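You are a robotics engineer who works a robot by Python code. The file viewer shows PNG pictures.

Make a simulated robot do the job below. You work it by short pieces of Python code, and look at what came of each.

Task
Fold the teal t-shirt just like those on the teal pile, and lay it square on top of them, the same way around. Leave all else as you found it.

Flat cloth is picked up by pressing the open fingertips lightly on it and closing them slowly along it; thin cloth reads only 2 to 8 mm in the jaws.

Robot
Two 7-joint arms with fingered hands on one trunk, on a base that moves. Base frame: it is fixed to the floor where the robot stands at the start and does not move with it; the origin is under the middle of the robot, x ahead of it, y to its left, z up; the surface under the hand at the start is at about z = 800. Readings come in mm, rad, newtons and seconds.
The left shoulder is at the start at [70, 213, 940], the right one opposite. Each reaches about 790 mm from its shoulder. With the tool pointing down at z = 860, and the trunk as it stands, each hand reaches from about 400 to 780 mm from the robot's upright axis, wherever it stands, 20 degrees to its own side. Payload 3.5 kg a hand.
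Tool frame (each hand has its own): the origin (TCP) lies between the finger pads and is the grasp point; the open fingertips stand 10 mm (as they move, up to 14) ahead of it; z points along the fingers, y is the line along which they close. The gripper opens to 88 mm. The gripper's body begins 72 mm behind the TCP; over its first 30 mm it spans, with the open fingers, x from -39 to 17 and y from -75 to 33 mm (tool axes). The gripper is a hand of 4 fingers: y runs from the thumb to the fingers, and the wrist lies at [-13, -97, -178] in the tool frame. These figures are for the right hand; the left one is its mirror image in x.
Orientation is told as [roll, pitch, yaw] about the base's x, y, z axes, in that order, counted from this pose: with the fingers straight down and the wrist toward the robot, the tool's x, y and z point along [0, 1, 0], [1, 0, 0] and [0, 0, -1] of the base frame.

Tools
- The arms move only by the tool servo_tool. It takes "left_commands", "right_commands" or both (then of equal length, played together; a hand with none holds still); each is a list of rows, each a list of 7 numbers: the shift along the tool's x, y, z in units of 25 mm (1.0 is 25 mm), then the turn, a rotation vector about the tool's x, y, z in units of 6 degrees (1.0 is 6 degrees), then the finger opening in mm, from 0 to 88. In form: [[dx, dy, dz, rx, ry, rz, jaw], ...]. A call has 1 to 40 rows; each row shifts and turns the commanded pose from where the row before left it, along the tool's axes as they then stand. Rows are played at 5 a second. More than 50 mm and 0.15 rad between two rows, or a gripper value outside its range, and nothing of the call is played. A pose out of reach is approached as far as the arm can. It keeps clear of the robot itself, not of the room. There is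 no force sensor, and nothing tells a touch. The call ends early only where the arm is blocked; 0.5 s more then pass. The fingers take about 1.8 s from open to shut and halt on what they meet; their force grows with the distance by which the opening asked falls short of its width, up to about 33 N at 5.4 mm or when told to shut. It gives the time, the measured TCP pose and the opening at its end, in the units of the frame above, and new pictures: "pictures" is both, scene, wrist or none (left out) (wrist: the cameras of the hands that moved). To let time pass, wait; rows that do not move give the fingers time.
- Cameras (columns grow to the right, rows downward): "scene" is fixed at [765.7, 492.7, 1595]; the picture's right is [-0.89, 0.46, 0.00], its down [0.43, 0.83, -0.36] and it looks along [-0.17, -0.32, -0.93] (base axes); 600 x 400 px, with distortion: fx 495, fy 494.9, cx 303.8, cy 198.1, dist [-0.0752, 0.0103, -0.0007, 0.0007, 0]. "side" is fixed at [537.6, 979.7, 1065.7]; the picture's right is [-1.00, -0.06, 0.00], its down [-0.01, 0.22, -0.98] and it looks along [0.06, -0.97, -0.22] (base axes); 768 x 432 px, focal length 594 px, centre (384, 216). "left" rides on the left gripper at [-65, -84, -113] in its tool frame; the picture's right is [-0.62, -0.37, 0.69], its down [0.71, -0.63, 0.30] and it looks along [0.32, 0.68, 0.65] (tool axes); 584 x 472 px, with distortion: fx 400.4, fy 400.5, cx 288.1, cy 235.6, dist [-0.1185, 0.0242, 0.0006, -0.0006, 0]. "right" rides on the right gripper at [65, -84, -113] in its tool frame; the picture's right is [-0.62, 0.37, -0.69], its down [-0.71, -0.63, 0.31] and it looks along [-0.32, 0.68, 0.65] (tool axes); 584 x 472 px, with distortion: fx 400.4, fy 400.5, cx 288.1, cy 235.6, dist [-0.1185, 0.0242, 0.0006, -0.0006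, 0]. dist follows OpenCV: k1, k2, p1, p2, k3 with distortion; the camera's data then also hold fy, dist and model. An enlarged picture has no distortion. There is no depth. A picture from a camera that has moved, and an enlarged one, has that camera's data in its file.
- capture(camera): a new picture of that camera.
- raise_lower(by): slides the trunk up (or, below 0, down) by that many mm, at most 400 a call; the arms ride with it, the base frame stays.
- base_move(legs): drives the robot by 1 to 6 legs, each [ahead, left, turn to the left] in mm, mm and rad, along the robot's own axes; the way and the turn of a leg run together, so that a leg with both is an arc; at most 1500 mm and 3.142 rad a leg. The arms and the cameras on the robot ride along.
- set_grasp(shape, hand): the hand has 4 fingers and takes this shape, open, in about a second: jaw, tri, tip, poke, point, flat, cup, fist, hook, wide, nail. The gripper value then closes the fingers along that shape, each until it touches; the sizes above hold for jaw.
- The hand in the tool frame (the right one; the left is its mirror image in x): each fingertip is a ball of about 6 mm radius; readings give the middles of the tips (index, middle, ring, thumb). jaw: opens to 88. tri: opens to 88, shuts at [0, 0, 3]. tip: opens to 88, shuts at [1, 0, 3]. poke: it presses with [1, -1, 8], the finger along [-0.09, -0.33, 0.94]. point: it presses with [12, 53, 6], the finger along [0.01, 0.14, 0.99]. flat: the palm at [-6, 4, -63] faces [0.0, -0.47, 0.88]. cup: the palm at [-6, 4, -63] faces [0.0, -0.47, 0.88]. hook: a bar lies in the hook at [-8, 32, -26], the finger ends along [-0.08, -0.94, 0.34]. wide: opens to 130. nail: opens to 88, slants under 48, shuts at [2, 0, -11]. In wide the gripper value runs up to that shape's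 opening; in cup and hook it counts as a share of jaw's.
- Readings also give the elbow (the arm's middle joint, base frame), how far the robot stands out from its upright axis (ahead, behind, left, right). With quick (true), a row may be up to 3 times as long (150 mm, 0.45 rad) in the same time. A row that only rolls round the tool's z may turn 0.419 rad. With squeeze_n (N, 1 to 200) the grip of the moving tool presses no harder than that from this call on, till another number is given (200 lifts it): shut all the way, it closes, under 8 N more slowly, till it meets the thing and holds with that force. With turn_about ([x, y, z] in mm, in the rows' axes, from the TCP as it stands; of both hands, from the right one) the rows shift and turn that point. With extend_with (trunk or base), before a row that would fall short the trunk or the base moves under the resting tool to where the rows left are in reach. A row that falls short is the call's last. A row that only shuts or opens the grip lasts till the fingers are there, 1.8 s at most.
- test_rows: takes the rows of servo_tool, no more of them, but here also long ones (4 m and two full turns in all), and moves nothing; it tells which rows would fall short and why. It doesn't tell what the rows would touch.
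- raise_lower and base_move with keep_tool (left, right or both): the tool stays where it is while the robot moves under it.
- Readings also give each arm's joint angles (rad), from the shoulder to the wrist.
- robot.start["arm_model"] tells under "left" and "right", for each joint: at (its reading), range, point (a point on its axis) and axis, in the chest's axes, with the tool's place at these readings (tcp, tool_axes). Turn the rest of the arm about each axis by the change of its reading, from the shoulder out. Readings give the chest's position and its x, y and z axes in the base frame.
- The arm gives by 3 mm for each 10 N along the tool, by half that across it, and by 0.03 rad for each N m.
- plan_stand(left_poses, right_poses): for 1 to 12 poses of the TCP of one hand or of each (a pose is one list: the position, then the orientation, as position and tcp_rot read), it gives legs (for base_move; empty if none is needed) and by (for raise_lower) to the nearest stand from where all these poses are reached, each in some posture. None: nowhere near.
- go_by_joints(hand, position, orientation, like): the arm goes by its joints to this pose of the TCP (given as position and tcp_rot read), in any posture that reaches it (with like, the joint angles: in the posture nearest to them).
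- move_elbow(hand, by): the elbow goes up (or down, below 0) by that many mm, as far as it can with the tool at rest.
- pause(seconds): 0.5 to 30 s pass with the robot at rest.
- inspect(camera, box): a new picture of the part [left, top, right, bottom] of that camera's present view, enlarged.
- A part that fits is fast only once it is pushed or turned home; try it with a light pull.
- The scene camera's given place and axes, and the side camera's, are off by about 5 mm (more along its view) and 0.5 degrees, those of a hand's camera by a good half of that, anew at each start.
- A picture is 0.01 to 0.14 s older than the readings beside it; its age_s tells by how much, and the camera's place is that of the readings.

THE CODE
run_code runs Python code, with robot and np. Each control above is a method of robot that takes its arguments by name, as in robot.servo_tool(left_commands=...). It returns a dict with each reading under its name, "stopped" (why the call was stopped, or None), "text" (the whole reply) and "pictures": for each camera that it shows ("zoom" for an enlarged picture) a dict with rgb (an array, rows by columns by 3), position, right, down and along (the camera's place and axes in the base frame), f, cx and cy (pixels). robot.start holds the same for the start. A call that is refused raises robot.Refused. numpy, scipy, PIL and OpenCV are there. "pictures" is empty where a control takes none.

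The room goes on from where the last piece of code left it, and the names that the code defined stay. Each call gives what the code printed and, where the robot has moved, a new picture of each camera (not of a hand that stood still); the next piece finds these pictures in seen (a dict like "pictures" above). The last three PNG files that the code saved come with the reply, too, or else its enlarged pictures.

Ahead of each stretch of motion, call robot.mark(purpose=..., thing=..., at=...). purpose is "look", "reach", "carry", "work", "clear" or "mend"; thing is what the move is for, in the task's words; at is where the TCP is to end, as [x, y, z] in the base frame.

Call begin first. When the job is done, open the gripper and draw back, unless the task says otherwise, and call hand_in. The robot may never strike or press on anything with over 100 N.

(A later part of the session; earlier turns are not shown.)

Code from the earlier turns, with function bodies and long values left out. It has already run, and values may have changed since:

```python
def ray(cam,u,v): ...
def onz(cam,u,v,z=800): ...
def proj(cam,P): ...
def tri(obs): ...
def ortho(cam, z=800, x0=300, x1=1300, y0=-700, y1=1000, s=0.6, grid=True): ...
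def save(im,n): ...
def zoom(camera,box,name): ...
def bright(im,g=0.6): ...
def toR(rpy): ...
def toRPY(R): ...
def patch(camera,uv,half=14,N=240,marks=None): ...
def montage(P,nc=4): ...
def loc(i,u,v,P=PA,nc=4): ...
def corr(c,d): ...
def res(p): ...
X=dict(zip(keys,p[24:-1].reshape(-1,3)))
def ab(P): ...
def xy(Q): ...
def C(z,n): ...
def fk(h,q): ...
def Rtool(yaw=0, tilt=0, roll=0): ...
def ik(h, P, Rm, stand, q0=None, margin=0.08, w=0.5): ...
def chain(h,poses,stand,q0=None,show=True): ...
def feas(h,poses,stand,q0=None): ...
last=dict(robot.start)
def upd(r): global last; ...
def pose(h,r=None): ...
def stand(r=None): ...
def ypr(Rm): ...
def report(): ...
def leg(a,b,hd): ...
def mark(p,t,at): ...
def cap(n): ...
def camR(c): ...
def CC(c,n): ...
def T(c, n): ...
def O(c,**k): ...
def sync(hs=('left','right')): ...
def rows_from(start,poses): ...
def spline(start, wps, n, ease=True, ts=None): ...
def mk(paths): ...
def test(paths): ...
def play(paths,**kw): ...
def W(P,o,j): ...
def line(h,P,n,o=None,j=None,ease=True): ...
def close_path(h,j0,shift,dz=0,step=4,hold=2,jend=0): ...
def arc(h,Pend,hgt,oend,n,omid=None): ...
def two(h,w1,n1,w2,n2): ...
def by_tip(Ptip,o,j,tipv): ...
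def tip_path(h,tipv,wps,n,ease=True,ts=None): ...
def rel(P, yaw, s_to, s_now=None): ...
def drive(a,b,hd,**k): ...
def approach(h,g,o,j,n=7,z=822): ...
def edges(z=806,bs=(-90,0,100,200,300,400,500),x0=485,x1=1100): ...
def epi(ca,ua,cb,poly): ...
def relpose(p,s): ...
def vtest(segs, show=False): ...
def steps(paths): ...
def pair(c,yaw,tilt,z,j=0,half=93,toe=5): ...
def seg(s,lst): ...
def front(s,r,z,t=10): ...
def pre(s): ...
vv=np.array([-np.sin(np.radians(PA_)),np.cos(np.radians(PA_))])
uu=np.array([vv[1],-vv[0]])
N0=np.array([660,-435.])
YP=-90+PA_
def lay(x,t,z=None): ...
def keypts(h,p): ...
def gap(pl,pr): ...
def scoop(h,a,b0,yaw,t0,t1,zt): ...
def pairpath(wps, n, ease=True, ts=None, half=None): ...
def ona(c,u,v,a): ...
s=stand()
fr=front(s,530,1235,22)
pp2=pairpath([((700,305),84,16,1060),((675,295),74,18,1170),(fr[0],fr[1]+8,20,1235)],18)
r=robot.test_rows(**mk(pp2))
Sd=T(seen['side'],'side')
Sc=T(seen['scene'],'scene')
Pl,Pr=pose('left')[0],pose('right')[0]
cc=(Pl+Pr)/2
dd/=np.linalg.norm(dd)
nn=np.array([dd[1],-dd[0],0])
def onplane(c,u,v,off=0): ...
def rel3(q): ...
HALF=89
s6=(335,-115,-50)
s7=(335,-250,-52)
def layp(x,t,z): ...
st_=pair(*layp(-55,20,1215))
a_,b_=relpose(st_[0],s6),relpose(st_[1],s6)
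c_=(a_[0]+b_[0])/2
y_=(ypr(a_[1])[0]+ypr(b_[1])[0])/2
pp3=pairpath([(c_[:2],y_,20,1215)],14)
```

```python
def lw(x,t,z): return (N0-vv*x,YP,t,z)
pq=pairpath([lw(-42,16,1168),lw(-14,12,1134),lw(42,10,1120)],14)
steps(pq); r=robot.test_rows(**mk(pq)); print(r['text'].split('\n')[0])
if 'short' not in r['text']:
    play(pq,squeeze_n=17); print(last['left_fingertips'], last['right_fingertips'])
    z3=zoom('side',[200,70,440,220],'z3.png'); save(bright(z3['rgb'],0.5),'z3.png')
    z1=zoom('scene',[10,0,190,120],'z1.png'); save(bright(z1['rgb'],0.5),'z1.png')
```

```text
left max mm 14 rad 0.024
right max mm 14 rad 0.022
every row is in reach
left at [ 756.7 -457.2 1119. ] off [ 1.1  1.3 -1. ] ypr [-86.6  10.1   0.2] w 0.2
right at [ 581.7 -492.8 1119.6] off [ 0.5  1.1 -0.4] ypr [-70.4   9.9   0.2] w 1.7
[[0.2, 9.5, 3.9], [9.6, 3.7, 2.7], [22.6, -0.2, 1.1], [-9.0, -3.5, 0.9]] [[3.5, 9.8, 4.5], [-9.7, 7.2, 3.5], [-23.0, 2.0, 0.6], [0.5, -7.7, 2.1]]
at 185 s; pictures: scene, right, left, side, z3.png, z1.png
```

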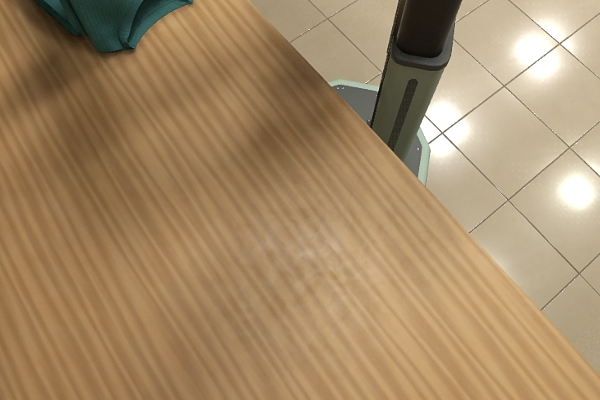

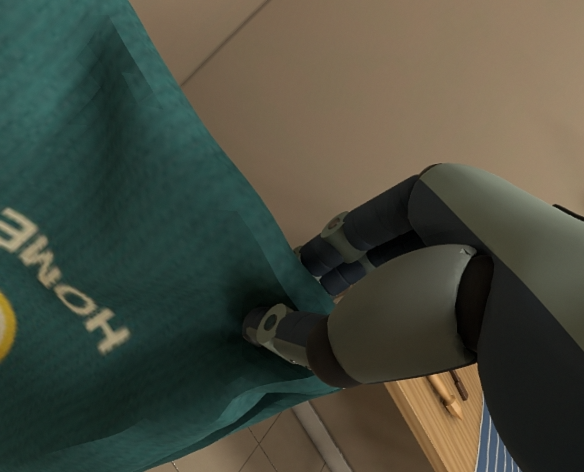

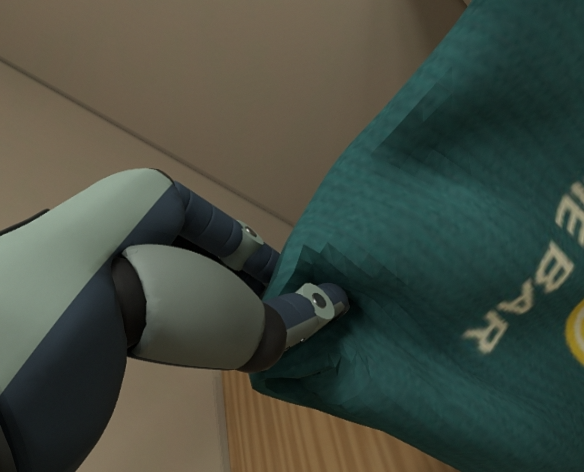

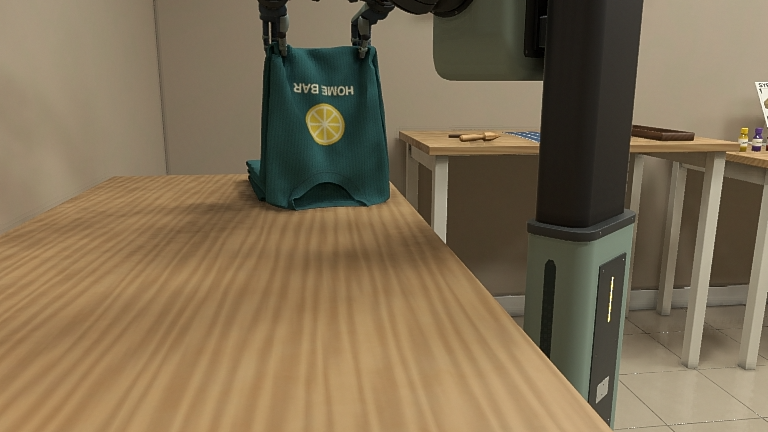

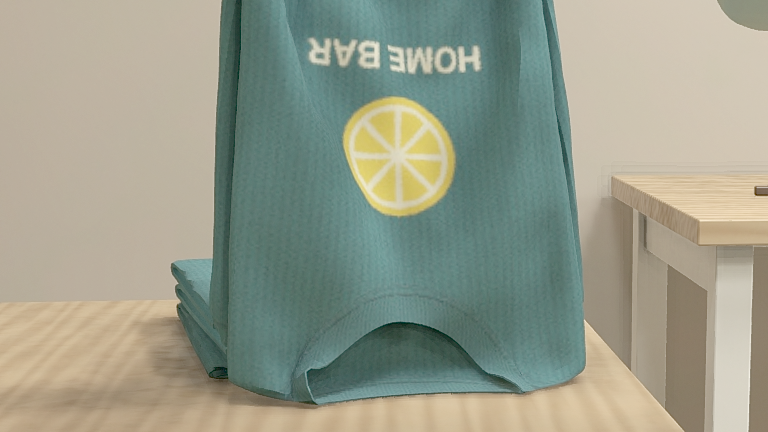

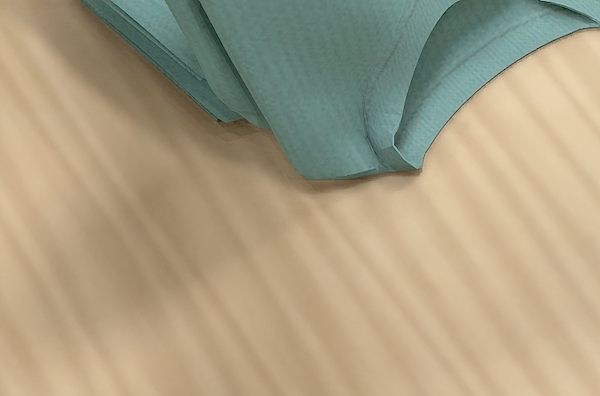

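```python
pq=pairpath([lw(105,6,1060),lw(172,2,993)],10)
steps(pq); r=robot.test_rows(**mk(pq)); print(r['text'].split('\n')[0])
if 'short' not in r['text']:
    play(pq); print(last['left_fingertips'], last['right_fingertips'])
    z3=zoom('side',[200,70,440,220],'z3.png'); save(bright(z3['rgb'],0.5),'z3.png')
    z1=zoom('scene',[10,0,190,120],'z1.png'); save(bright(z1['rgb'],0.5),'z1.png')
    for sb in [(335,-250,-52),(338,-270,-55),(338,-290,-55)]:
        print(sb,vtest([seg(sb,[layp(172,2,993),layp(240,-10,925),layp(292,-22,887),layp(345,0,890)])]))
```

```text
left max mm 22 rad 0.018
right max mm 22 rad 0.018
every row is in reach
left at [ 780.3 -585.8  993.5] off [-1.2  0.   0.5] ypr [-86.6   1.9   0.2] w 0.2
right at [ 607.3 -621.3  993.8] off [ 0.2 -0.   0.8] ypr [-70.7   2.    0.2] w 1.7
[[0.2, 9.5, 3.9], [9.6, 3.7, 2.7], [22.6, -0.2, 1.1], [-9.0, -3.5, 0.9]] [[3.5, 9.8, 4.5], [-9.7, 7.2, 3.5], [-23.0, 2.0, 0.6], [0.5, -7.7, 2.1]]
(335, -250, -52) every row is in reach
(338, -270, -55) every row is in reach
(338, -290, -55) every row is in reach
at 188 s; pictures: scene, right, left, side, z3.png, z1.png
```

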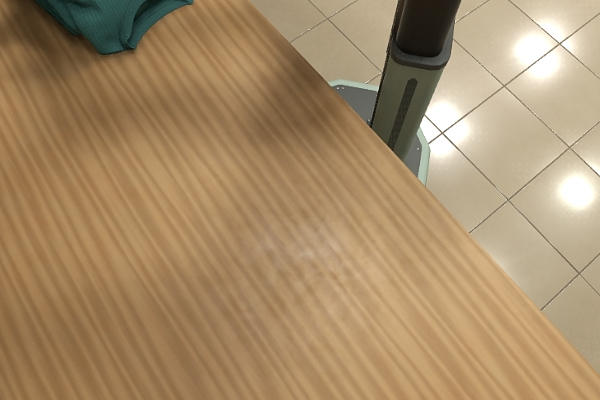

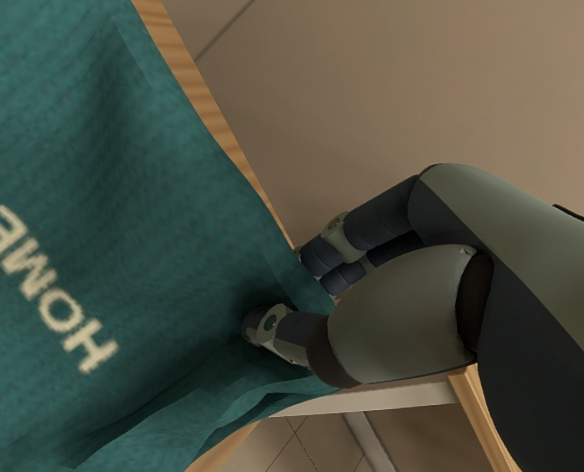

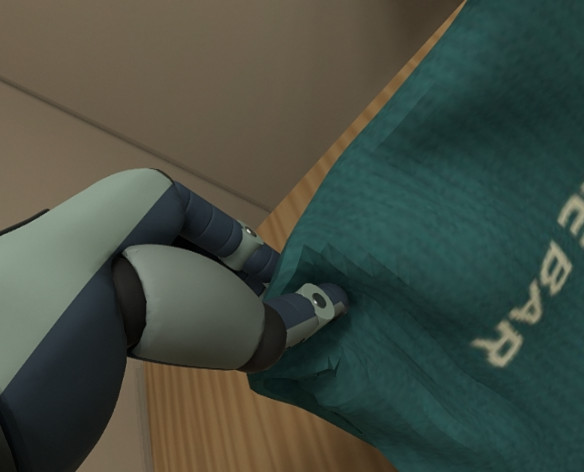

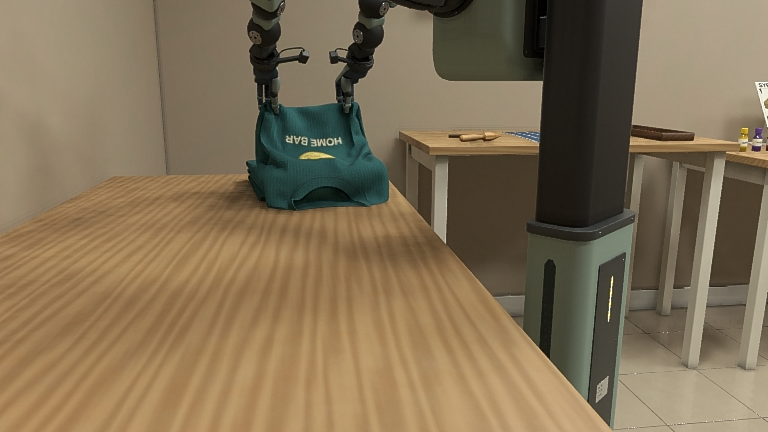

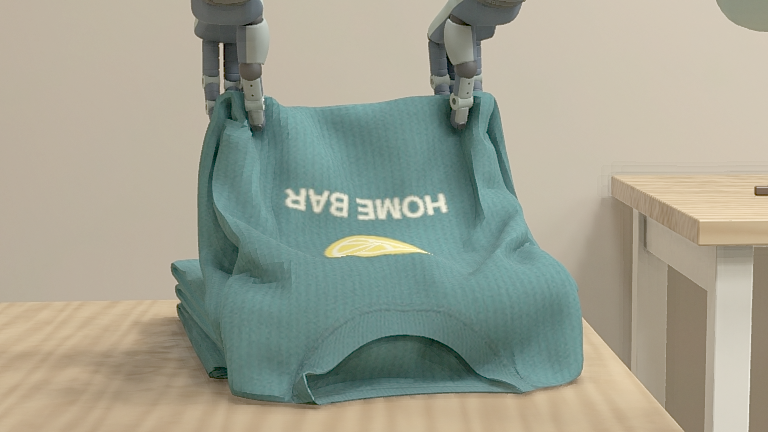

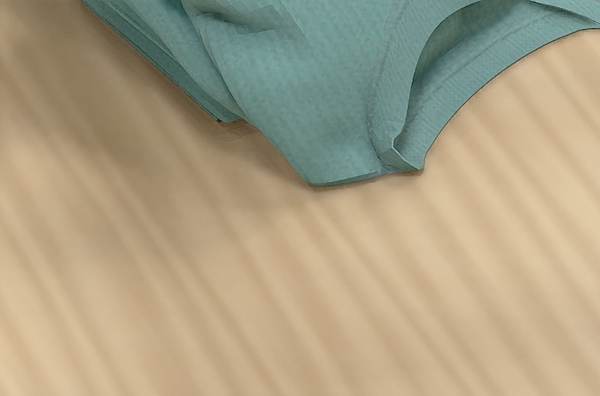

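```python
c=T(z1,'scene'); cz=T(z3,'side')
def pf(q): return np.array([(q[:2]-N0)@uu,(q[:2]-N0)@vv,q[2]])
q,e=tri([(c,422,170),(cz,319,405)]); print('far neck',pf(q),e)
q,e=tri([(c,312,186),(cz,232,393)]); print('far shoulder',pf(q),e)
s7=(338,-280,-55)
drive(*s7,keep_tool='both'); print(last['left_fingertips'], last['right_fingertips'])
for h in('left','right'): print(pf(pose(h)[0]))
```

```text
far neck [ 81.8  66.5 805.3] [0.6785173518550507, 0.6785173518549734]
far shoulder [136.4  27.7 809.9] [0.42829592738780775, 0.4282959273876856]
stand [ 340.  -278.9  -55.1 1221.6] t 191.6
left [ 781.3 -585.4  991.6] [-86.6   2.   -0.1] w 0.2 q [2.21, 0.85, 0.69, 2.02, 0.47, 0.13, -1.06]
right [ 608.  -621.2  992.1] [-70.5   2.1  -0.1] w 1.7 q [2.27, -0.31, 0.97, 1.93, 1.12, 0.07, 0.83]
[[0.2, 9.5, 3.9], [9.6, 3.7, 2.7], [22.6, -0.2, 1.1], [-9.0, -3.5, 0.9]] [[3.5, 9.8, 4.5], [-9.7, 7.2, 3.5], [-23.6, 1.3, 0.0], [0.5, -7.7, 2.1]]
[  88.9 -171.5  991.6]
[ -88.1 -172.1  992.1]
at 192 s; pictures: scene, side
```

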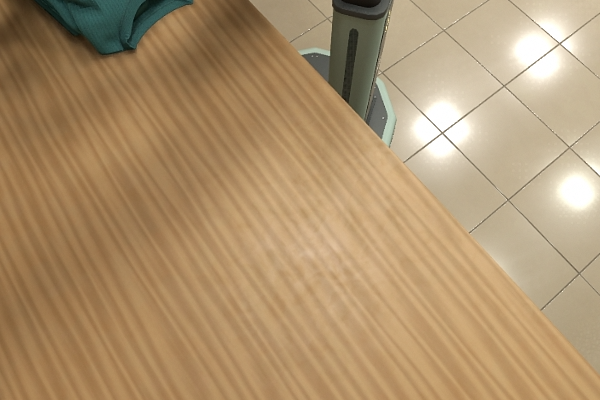

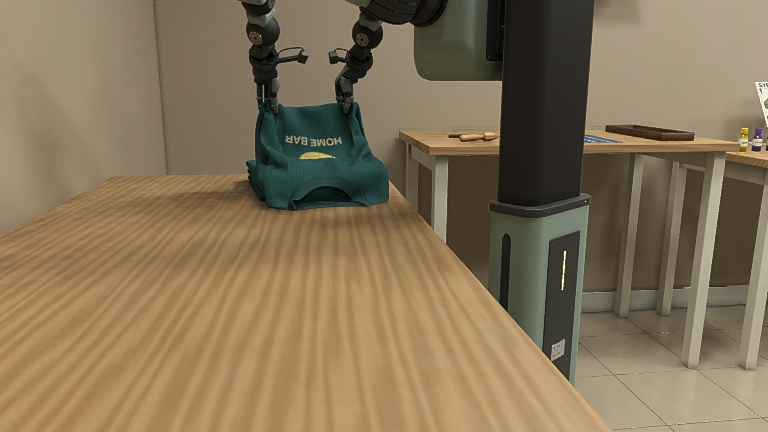

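```python
pq=pairpath([lw(235,-8,940),lw(272,-16,908),lw(290,-20,893)],13)
steps(pq); r=robot.test_rows(**mk(pq)); print(r['text'].split('\n')[0])
def look_pile():
    global z1,z3
    z3=zoom('side',[220,110,420,222],'z3.png'); save(bright(z3['rgb'],0.5),'z3.png')
    z1=zoom('scene',[10,0,190,120],'z1.png'); save(bright(z1['rgb'],0.5),'z1.png')
if 'short' not in r['text']:
    play(pq); print(last['left_fingertips'], last['right_fingertips']); look_pile()
```

```text
left max mm 15 rad 0.040
right max mm 15 rad 0.040
every row is in reach
left at [ 804.2 -701.   892.3] off [-0.8  0.4 -0.7] ypr [-86.6 -19.9  -0.1] w 0.2
right at [ 628.9 -736.8  893.4] off [-1.7  0.1  0.4] ypr [-70.4 -20.    0. ] w 1.8
[[0.2, 9.5, 3.9], [9.6, 3.7, 2.7], [22.6, -0.2, 1.1], [-9.0, -3.5, 0.9]] [[3.5, 9.8, 4.5], [-9.7, 7.2, 3.5], [-23.6, 1.3, 0.0], [1.7, -7.4, 2.1]]
at 195 s; pictures: scene, right, left, side, z3.png, z1.png
```

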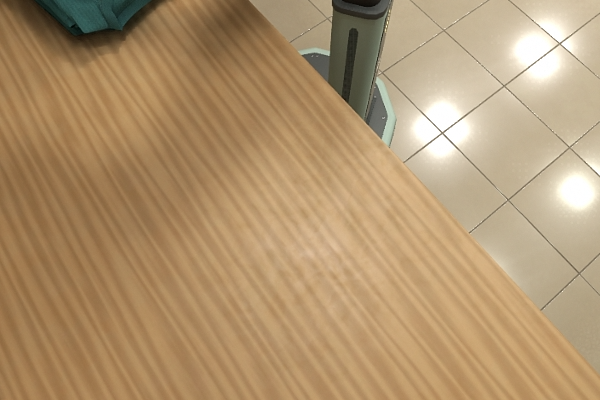

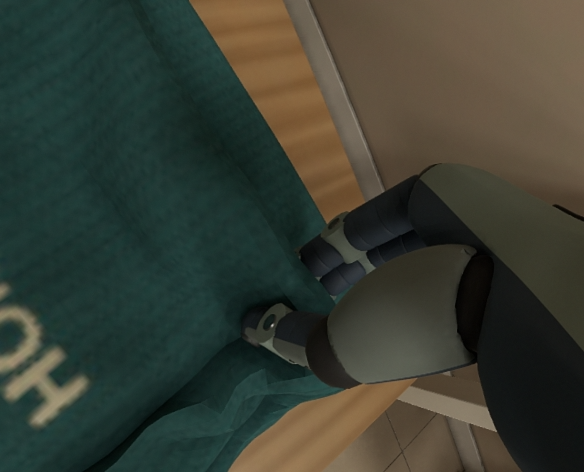

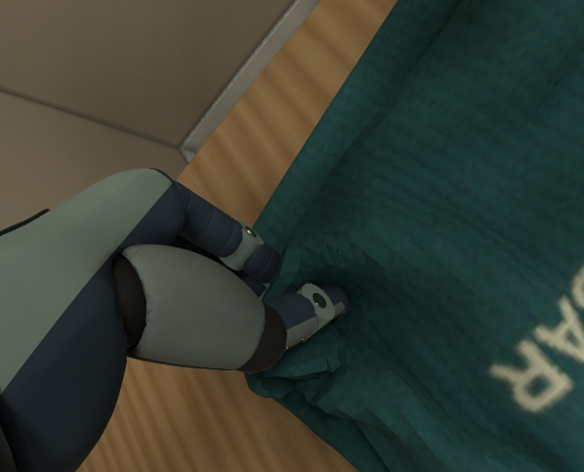

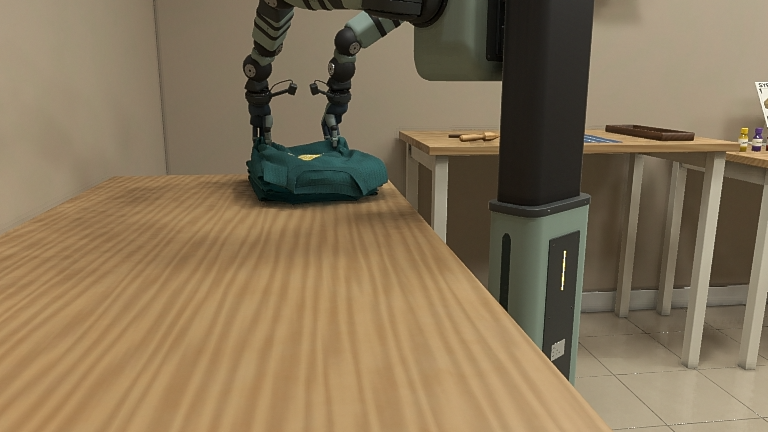

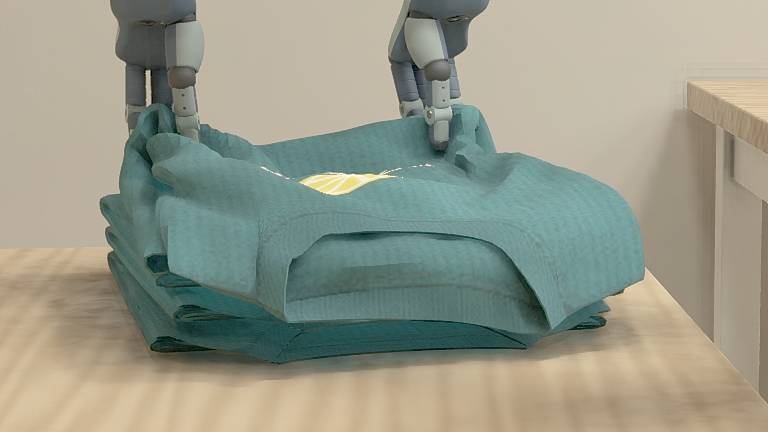

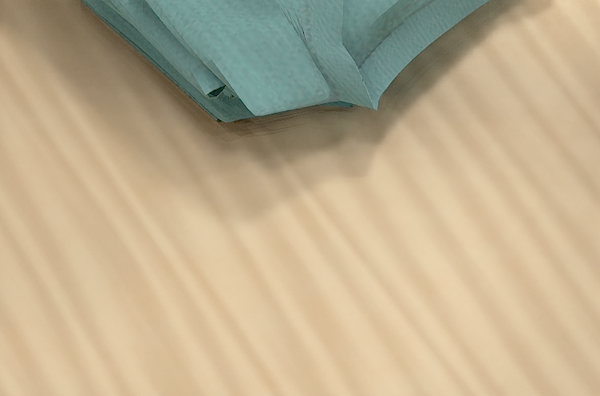

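```python
zb=zoom('side',[236,145,316,205],'z2.png'); zc=zoom('side',[320,145,400,205],'z2.png'); save(bright(np.vstack([zb['rgb'],zc['rgb']]),0.5),'z2.png')
c=T(z1,'scene'); cz=T(z3,'side')
for nm,a,b in [('far neck',(376,109),(286,322)),('far shoulder',(250,116),(170,272)),('far hem',(216,93),(155,266))]:
    q,e=tri([(c,*a),(cz,*b)]); print(nm,pf(q),np.round(e,1))
def onv(c,u,v,val):
    o,r_=ray(c,u,v); a=pf(o); b=pf(o+r_)-a; return a+b*(val-a[1])/b[1]
print('near neck',onv(cz,551,333,30),'near shoulder',onv(cz,645,279,5))
```

```text
far neck [ 80.3  37.  835.8] [0.4 0.4]
far shoulder [138.9   7.2 861.2] [0.8 0.8]
far hem [141.8 -21.7 860.4] [0.3 0.3]
near neck [-73.2  30.  819.6] near shoulder [-139.3    5.   843.6]
at 195 s; pictures: z2.png
```

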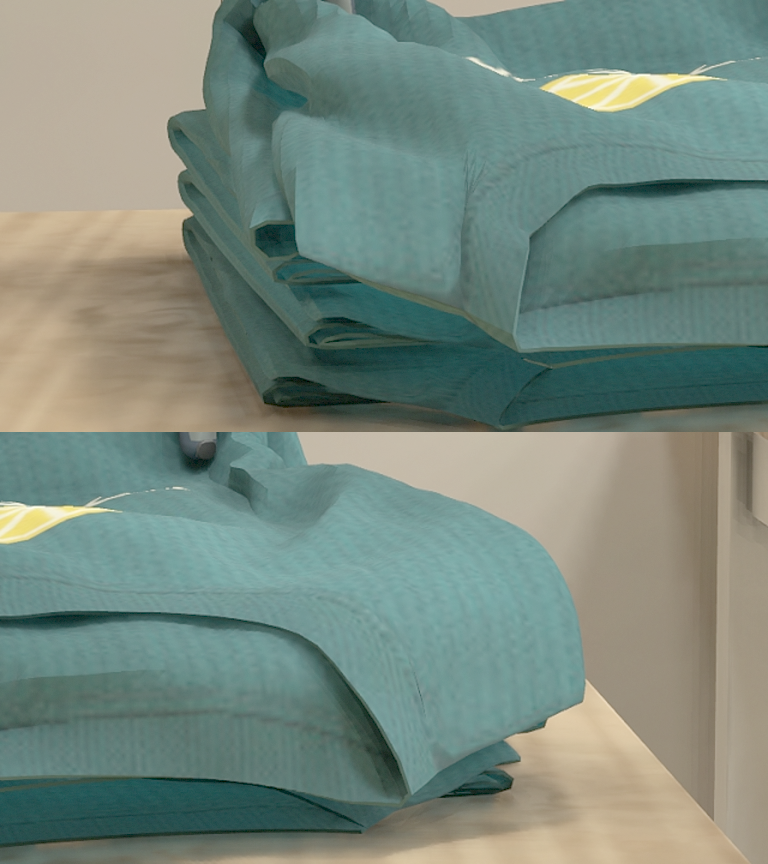

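```python
pq=pairpath([lw(307,-20,888)],5,half=91)
def both(x,t,z,j,half=91): return pair(N0-vv*x,YP,t,z,j,half,8)
rel_=[both(307,-19,888,16),both(308,-15,889,28),both(309,-10,891,40),both(310,-4,894,50),both(311,2,897,50),both(311,8,900,50),both(311,10,901,50)]
pq={'left':pq['left']+[a for a,b in rel_],'right':pq['right']+[b for a,b in rel_]}
steps(pq); r=robot.test_rows(**mk(pq)); print(r['text'].split('\n')[0])
if 'short' not in r['text']:
    mark('carry','folded teal t-shirt, onto the teal pile',(*(N0-vv*307),888))
    play(pq); print(last['left_fingertips'], last['right_fingertips']); look_pile()
    save(bright(np.hstack([cap('left')['rgb'],cap('right')['rgb']]),0.45),'v1.png')
```

```text
left max mm 4 rad 0.105
right max mm 4 rad 0.105
every row is in reach
left at [ 811.  -723.5  902.1] off [-0.2 -1.9  1.1] ypr [-86.5   9.7   0.1] w 48.4
right at [ 632.4 -757.5  901.9] off [-0.4  0.4  0.9] ypr [-70.2  10.1   0.1] w 49.8
[[-6.2, 29.9, 3.3], [10.5, 32.0, 3.6], [23.3, 31.3, -0.3], [-0.7, -32.3, 0.9]] [[4.4, 31.2, 3.0], [-10.4, 31.6, 2.7], [-23.8, 31.0, -0.5], [-0.5, -32.1, 3.0]]
at 198 s; pictures: scene, right, left, side, z3.png, z1.png, v1.png
```

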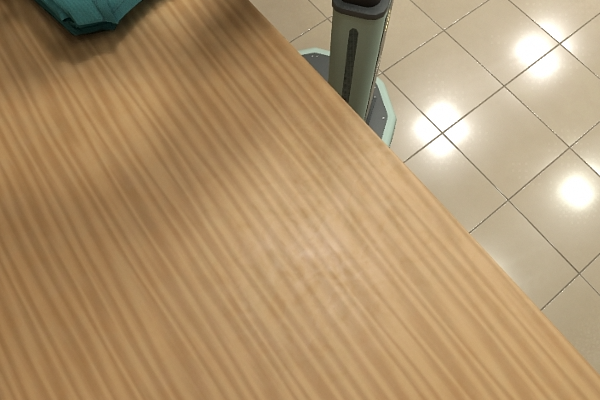

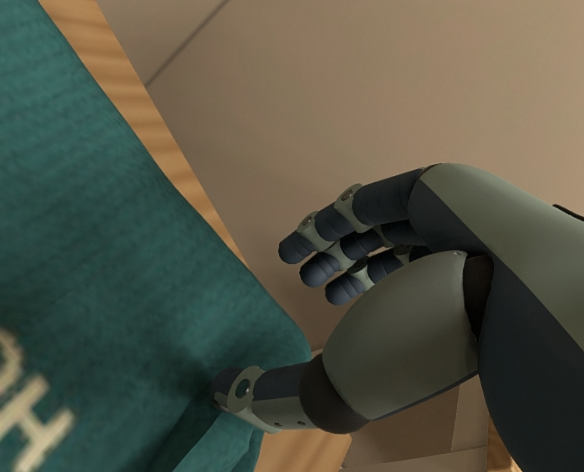

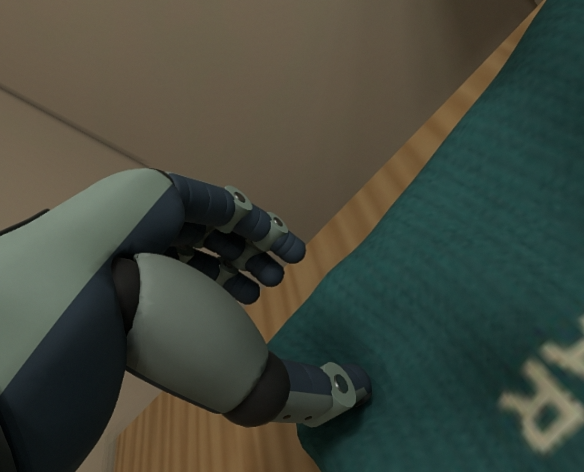

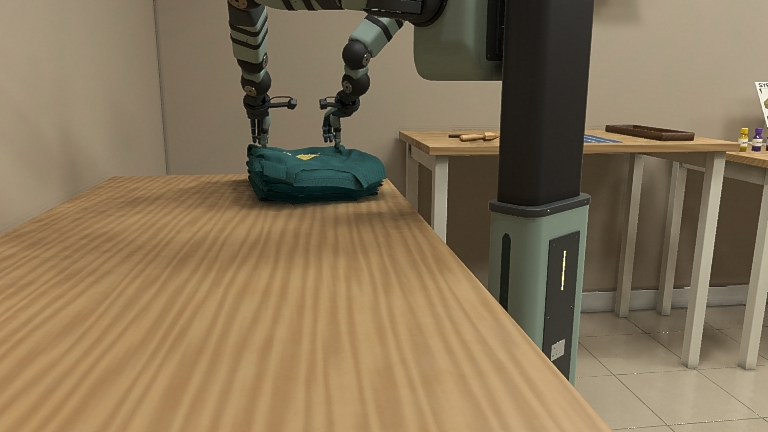

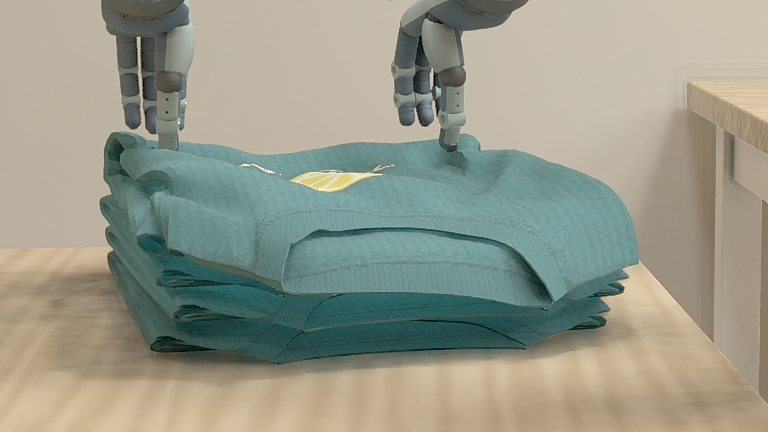

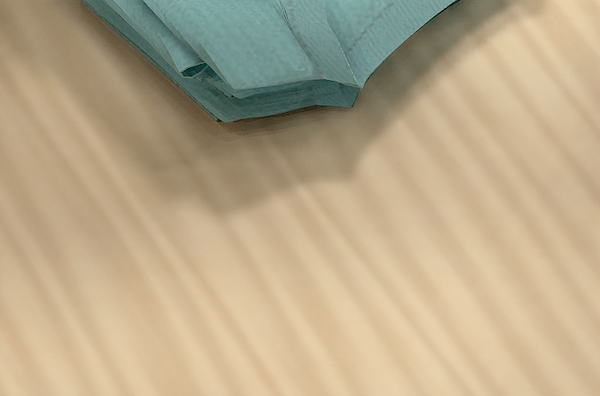

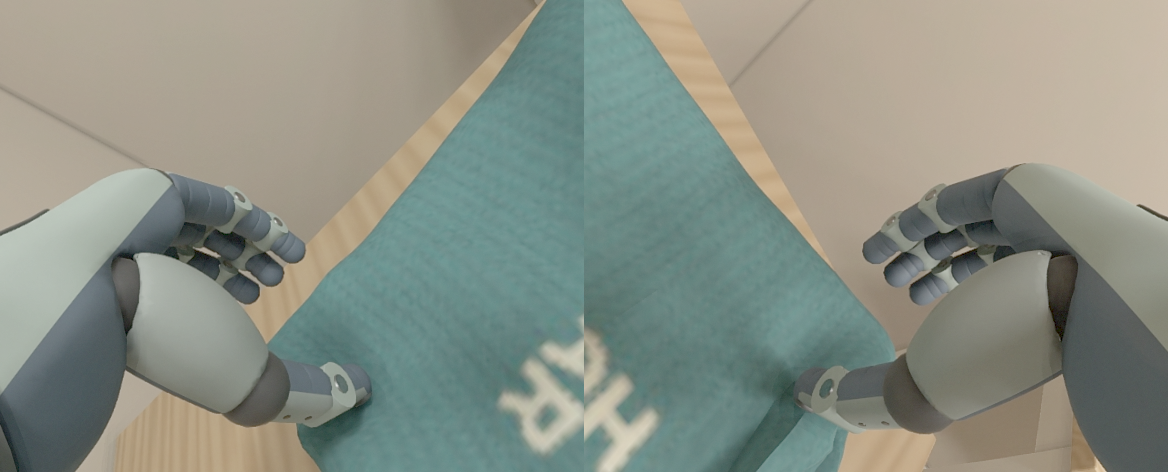

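```python
c=T(z1,'scene'); cz=T(z3,'side')
for nm,a,b in [('far neck',(361,88),(283,292)),('far shoulder',(235,90),(166,248)),('far hem',(194,72),(150,244))]:
    q,e=tri([(c,*a),(cz,*b)]); print(nm,pf(q),np.round(e,1))
print('near neck',onv(cz,553,303,20),'near shoulder',onv(cz,639,262,-8))
L=T(cap('left'),'left'); Rr=T(cap('right'),'right')
for z in(878,886):
    print(z,'L',[pf(onz(L,*u,z))[:2] for u in[(270,342),(330,272),(420,170),(490,80),(545,0)]],'R',[pf(onz(Rr,*u,z))[:2] for u in[(308,340),(245,265),(170,180),(100,85),(40,0)]])
print('fold top by side',onv(cz,118,132,-325),onv(cz,280,153,-325),onv(cz,470,135,-325))
for h in('left','right'):
    P,Rm=pose(h); print(pf(P+Rm@np.array(last[h+'_fingertips'][3])))
print('text',pf(onz(L,530,450,880)),pf(onz(Rr,45,465,880)))
```

```text
far neck [ 80.8  32.7 851.6] [0.3 0.3]
far shoulder [137.4  -2.  873.4] [1. 1.]
far hem [142.8 -32.5 871.2] [0.1 0.1]
near neck [-77.6  20.  835. ] near shoulder [-140.1   -8.   851.7]
878 L [array([ 131.8, -345.1]), array([  83.4, -342.2]), array([  22. , -336.3]), array([ -25.3, -335.6]), array([ -66.5, -338. ])] R [array([-127.9, -343.9]), array([ -77.5, -341.6]), array([ -26.5, -336.8]), array([  23.3, -338.3]), array([  67.7, -340.4])]
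886 L [array([ 125.8, -335.6]), array([  80.5, -332.8]), array([  23.2, -327.4]), array([ -21. , -326.7]), array([ -59.4, -328.9])] R [array([-121.9, -334.3]), array([ -74.9, -332.1]), array([ -27.4, -327.7]), array([  19., -329.]), array([  60.5, -331. ])]
fold top by side [ 122.  -325.   904.3] [  11.6 -325.   886.8] [-125.5 -325.   895.6]
[  94.2 -281.4  895.7]
[ -96.3 -279.8  893.3]
text [  68.4 -233.7  880. ] [ -68.4 -230.3  880. ]
at 198 s; pictures: none, as the robot has not moved
```

```python
tv=(0,-32,2)
def th_w(h,u,v,z,t=12):
    return ((*(N0+uu*u+vv*v),z),(YP+(-8 if h=='left' else 8),t),50)
pq={h:tip_path(h,tv,[th_w(h,s*92,-276,886),th_w(h,s*92,-276,877),th_w(h,s*93,-284,876),th_w(h,s*95,-306,876)],13,ts=np.array([0,.18,.38,.55,1])) for h,s in(('left',1),('right',-1))}
r=robot.test_rows(**mk(pq)); print(r['text'].split('\n')[0])
if 'short' not in r['text']:
    mark('work','folded teal t-shirt, square it on the pile',pq['left'][-1][0])
    play(pq); print(last['left_fingertips'], last['right_fingertips']); look_pile()
    save(bright(np.hstack([cap('left')['rgb'],cap('right')['rgb']]),0.45),'v1.png')
```

```text
every row is in reach
left at [ 815.3 -746.5  885.3] off [-0.7  0.2  0.7] ypr [-86.4  12.    0.2] w 49.2
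right at [ 637.  -783.4  885.4] off [-1.2 -0.5  0.8] ypr [-70.4  11.7   0.2] w 49.9
[[-6.2, 29.9, 3.3], [10.5, 32.0, 3.6], [23.3, 31.3, -0.3], [-0.7, -32.3, 0.9]] [[4.4, 31.2, 3.0], [-10.4, 31.6, 2.7], [-23.8, 31.0, -0.5], [-0.5, -32.1, 3.0]]
at 201 s; pictures: scene, right, left, side, z3.png, z1.png, v1.png
```

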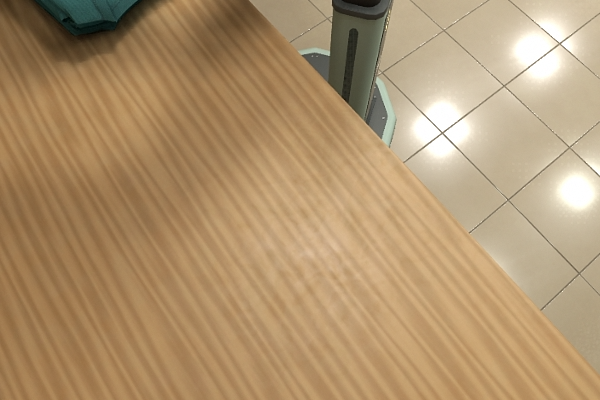

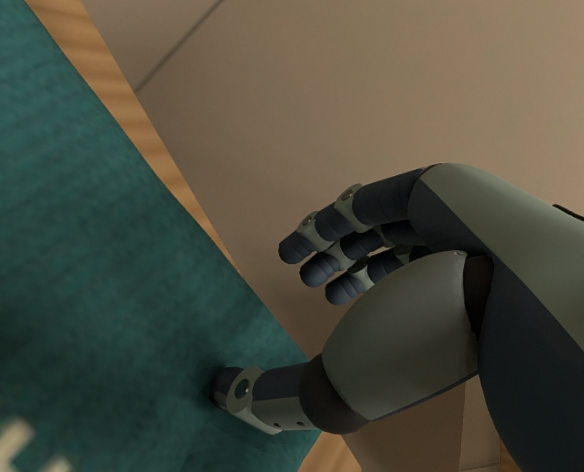

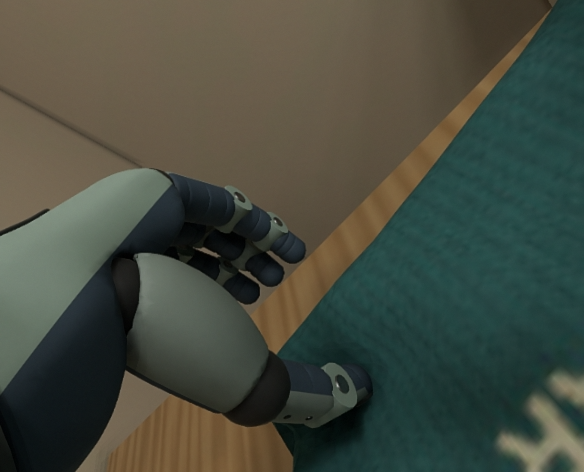

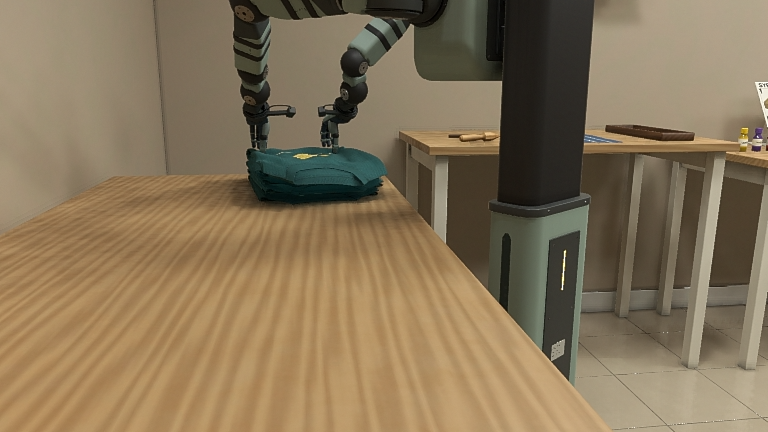

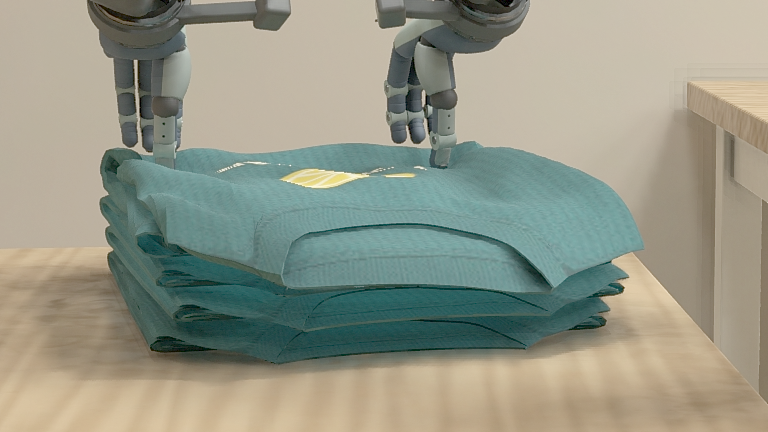

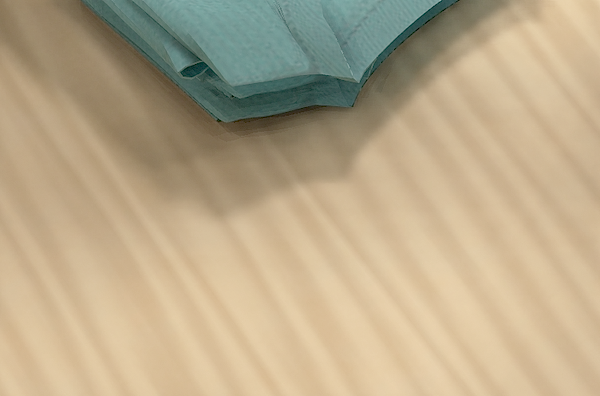

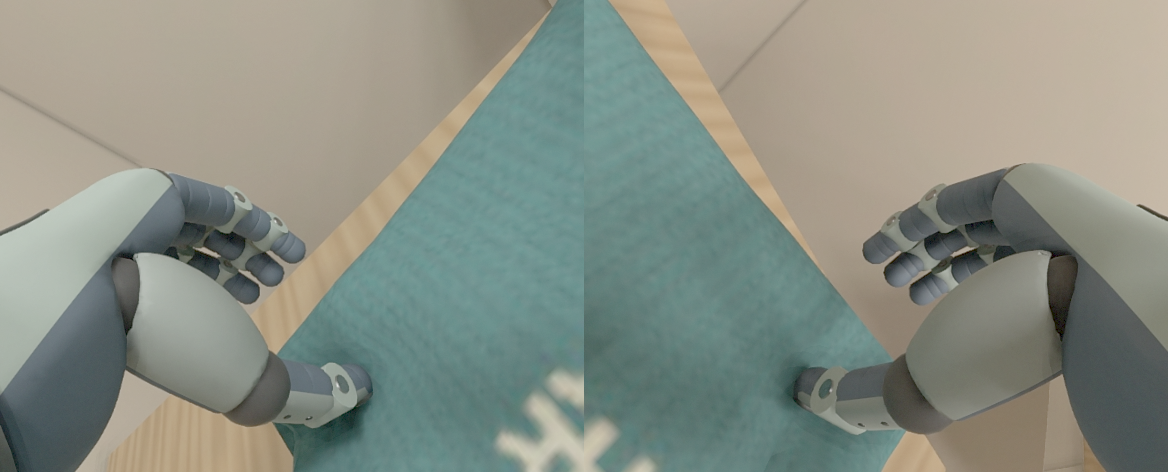

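```python
pq={h:tip_path(h,tv,[th_w(h,s*95,-306,871),th_w(h,s*95,-311,870.5),th_w(h,s*96,-327,870.5)],9,ts=np.array([0,.25,.45,1])) for h,s in(('left',1),('right',-1))}
r=robot.test_rows(**mk(pq)); print(r['text'].split('\n')[0])
if 'short' not in r['text']:
    play(pq); print(last['left_fingertips'], last['right_fingertips']); look_pile()
    save(bright(np.hstack([cap('left')['rgb'],cap('right')['rgb']]),0.45),'v1.png')
```

```text
every row is in reach
left at [ 820.4 -767.1  883.1] off [-0.7 -0.   4. ] ypr [-86.3  11.9   0.2] w 49.7
right at [ 641.2 -802.2  882.5] off [-0.2  1.5  3.4] ypr [-70.2  11.5   0.1] w 48.8
[[-6.2, 29.9, 3.3], [10.5, 32.0, 3.6], [23.3, 31.3, -0.3], [0.4, -30.1, 2.8]] [[4.4, 31.2, 3.0], [-10.4, 31.6, 2.7], [-23.8, 31.0, -0.5], [0.9, -31.3, 2.2]]
at 205 s; pictures: scene, right, left, side, z3.png, z1.png, v1.png
```

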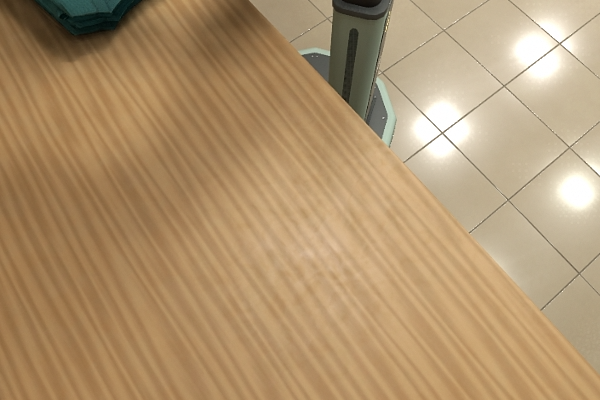

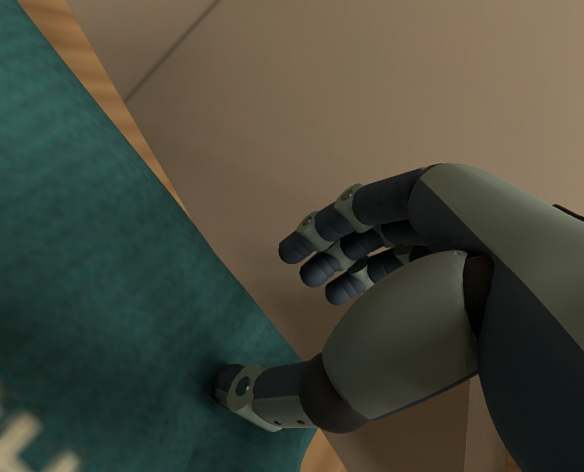

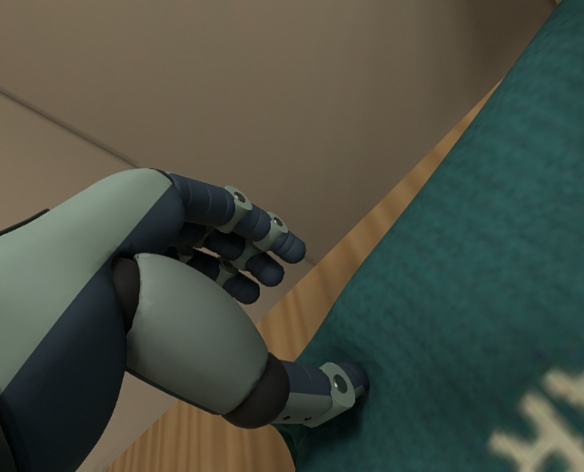

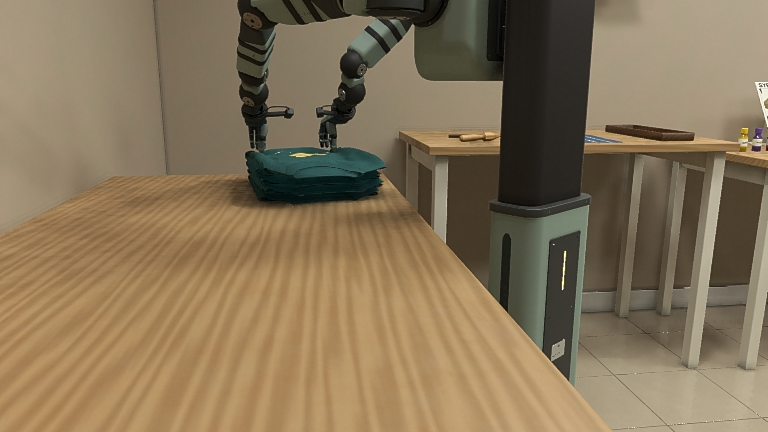

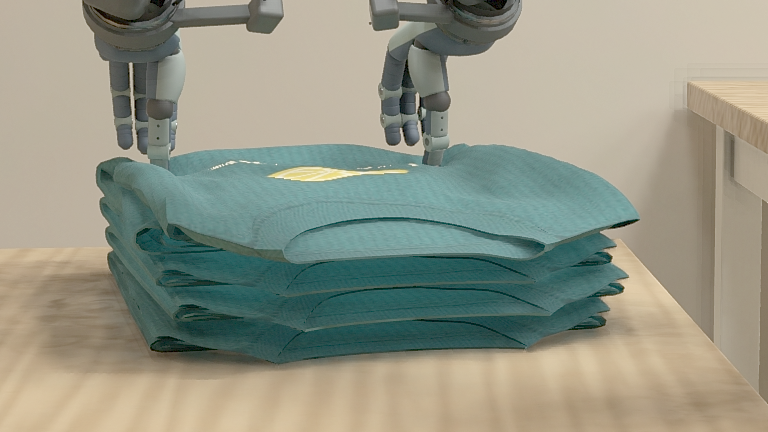

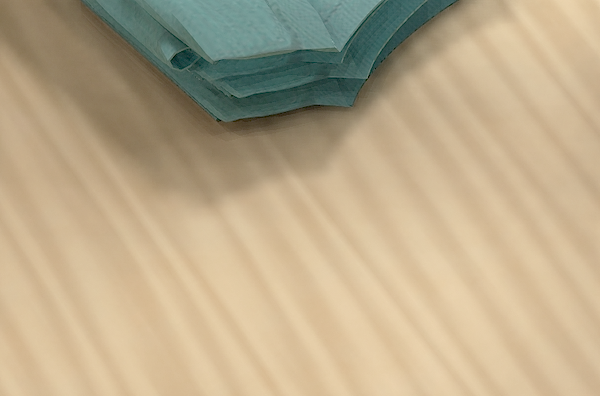

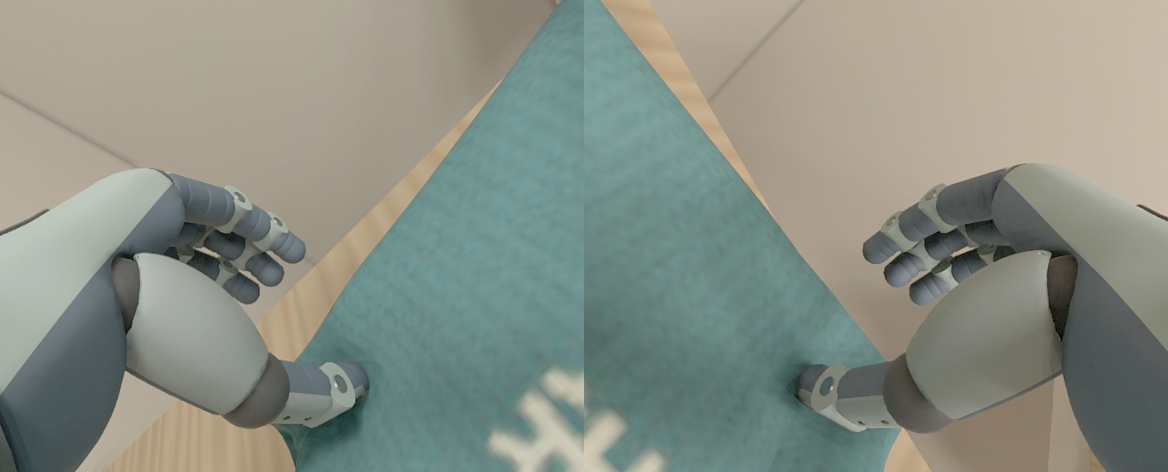

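```python
c=T(z1,'scene'); cz=T(z3,'side')
for nm,a,b in [('far neck',(341,51),(291,263)),('far shoulder',(211,61),(170,224)),('far hem',(183,61),(148,240)),('pile far neck 1',(352,106),(277,361)),('pile far neck 2',(366,78),(305,330))]:
    q,e=tri([(c,*a),(cz,*b)]); print(nm,pf(q),np.round(e,1))
print('was',pf(ab(X['nF1'])),pf(ab(X['nF2'])),pf(ab(X['nF3'])))
print('near neck',onv(cz,533,259,5),'near shoulder',onv(cz,639,219,-25))
L=T(cap('left'),'left'); Rr=T(cap('right'),'right')
for z in(880,888):
    print(z,'L',[pf(onz(L,*u,z))[:2] for u in[(300,355),(345,285),(430,178),(500,80),(560,0)]],'R',[pf(onz(Rr,*u,z))[:2] for u in[(300,358),(225,262),(170,195),(90,95),(18,0)]])
print('top by side',onv(cz,115,158,-345),onv(cz,300,146,-345),onv(cz,460,145,-345))
```

```text
far neck [ 73.5  14.8 864.3] [0.7 0.7]
far shoulder [134.1 -18.1 884. ] [0.6 0.6]
far hem [142.2 -42.9 872. ] [0.3 0.3]
pile far neck 1 [ 78.3  -2.7 806.1] [0.3 0.3]
pile far neck 2 [ 63.8   4.3 824.3] [0.1 0.1]
was [ 78.   -2.9 804.6] [ 63.6   5.7 824. ] [ 72.7   3.2 843.8]
near neck [-70.2   5.  858.7] near shoulder [-146.   -25.   874.9]
880 L [array([ 105.9, -345.2]), array([  75.3, -350.3]), array([  27.5, -350.3]), array([ -12.8, -352.4]), array([ -46. , -352.5])] R [array([-111.2, -353.3]), array([ -63.8, -354.4]), array([ -33.1, -353.6]), array([   9.5, -352.6]), array([  48.9, -352.7])]
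888 L [array([ 100.5, -336.6]), array([  72.6, -341.3]), array([  28.7, -341.3]), array([  -8.2, -343.3]), array([ -38.6, -343.3])] R [array([-105.2, -344.1]), array([ -61.8, -345.1]), array([ -33.8, -344.4]), array([   5.2, -343.4]), array([  41.3, -343.5])]
top by side [ 122.3 -345.   884.5] [  -6.6 -345.   889. ] [-123.6 -345.   886.4]
at 205 s; pictures: none, as the robot has not moved
```

```python
pq={h:tip_path(h,tv,[th_w(h,s*96,-334,871)],3,ease=False) for h,s in(('left',1),('right',-1))}
for h,s in(('left',1),('right',-1)):
    P,Rm,j=pq[h][-1]; e=ypr(Rm)
    up=[(P+[0,0,dz],Rm,j) for dz in (0,6,16,32)]
    end=np.array([*(N0+uu*(s*100)-vv*265),1040])
    pq[h]=pq[h]+up+spline(up[-1],[(P+[0,0,70],e[:2],64),(end,(e[0],-8),88)],8)
steps(pq); r=robot.test_rows(**mk(pq)); print(r['text'].split('\n')[0])
if 'short' not in r['text']:
    mark('work','folded teal t-shirt, square it on the pile',pq['left'][2][0])
    play({h:p[:3] for h,p in pq.items()})
    mark('clear','folded teal t-shirt on the pile',pq['left'][-1][0])
    play({h:p[4:] for h,p in pq.items()}); look_pile()
    L=T(cap('left'),'left'); Rr=T(cap('right'),'right')
    k=dict(z=882,x0=480,x1=950,y0=-880,y1=-380,s=1.2)
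    save(bright(np.hstack([O(L,**k),O(Rr,**k)]),0.5),'v1.png')
```

```text
left max mm 28 rad 0.091
right max mm 28 rad 0.091
every row is in reach
left at [ 822.1 -773.1  882.6] off [-0.5  0.9  3. ] ypr [-86.3  11.9   0.2] w 50.4
right at [ 642.9 -807.1  883.4] off [0.1 3.4 3.8] ypr [-70.2  11.5   0.1] w 51.0
left at [ 811.3 -674.9 1040.5] off [ 0.4 -0.2  0.5] ypr [-86.3  -7.9  -0.1] w 81.0
right at [ 615.  -715.7 1041.1] off [ 0.2 -1.   1.1] ypr [-70.7  -7.8  -0.1] w 82.5
at 210 s; pictures: scene, right, left, side, z3.png, z1.png, v1.png
```

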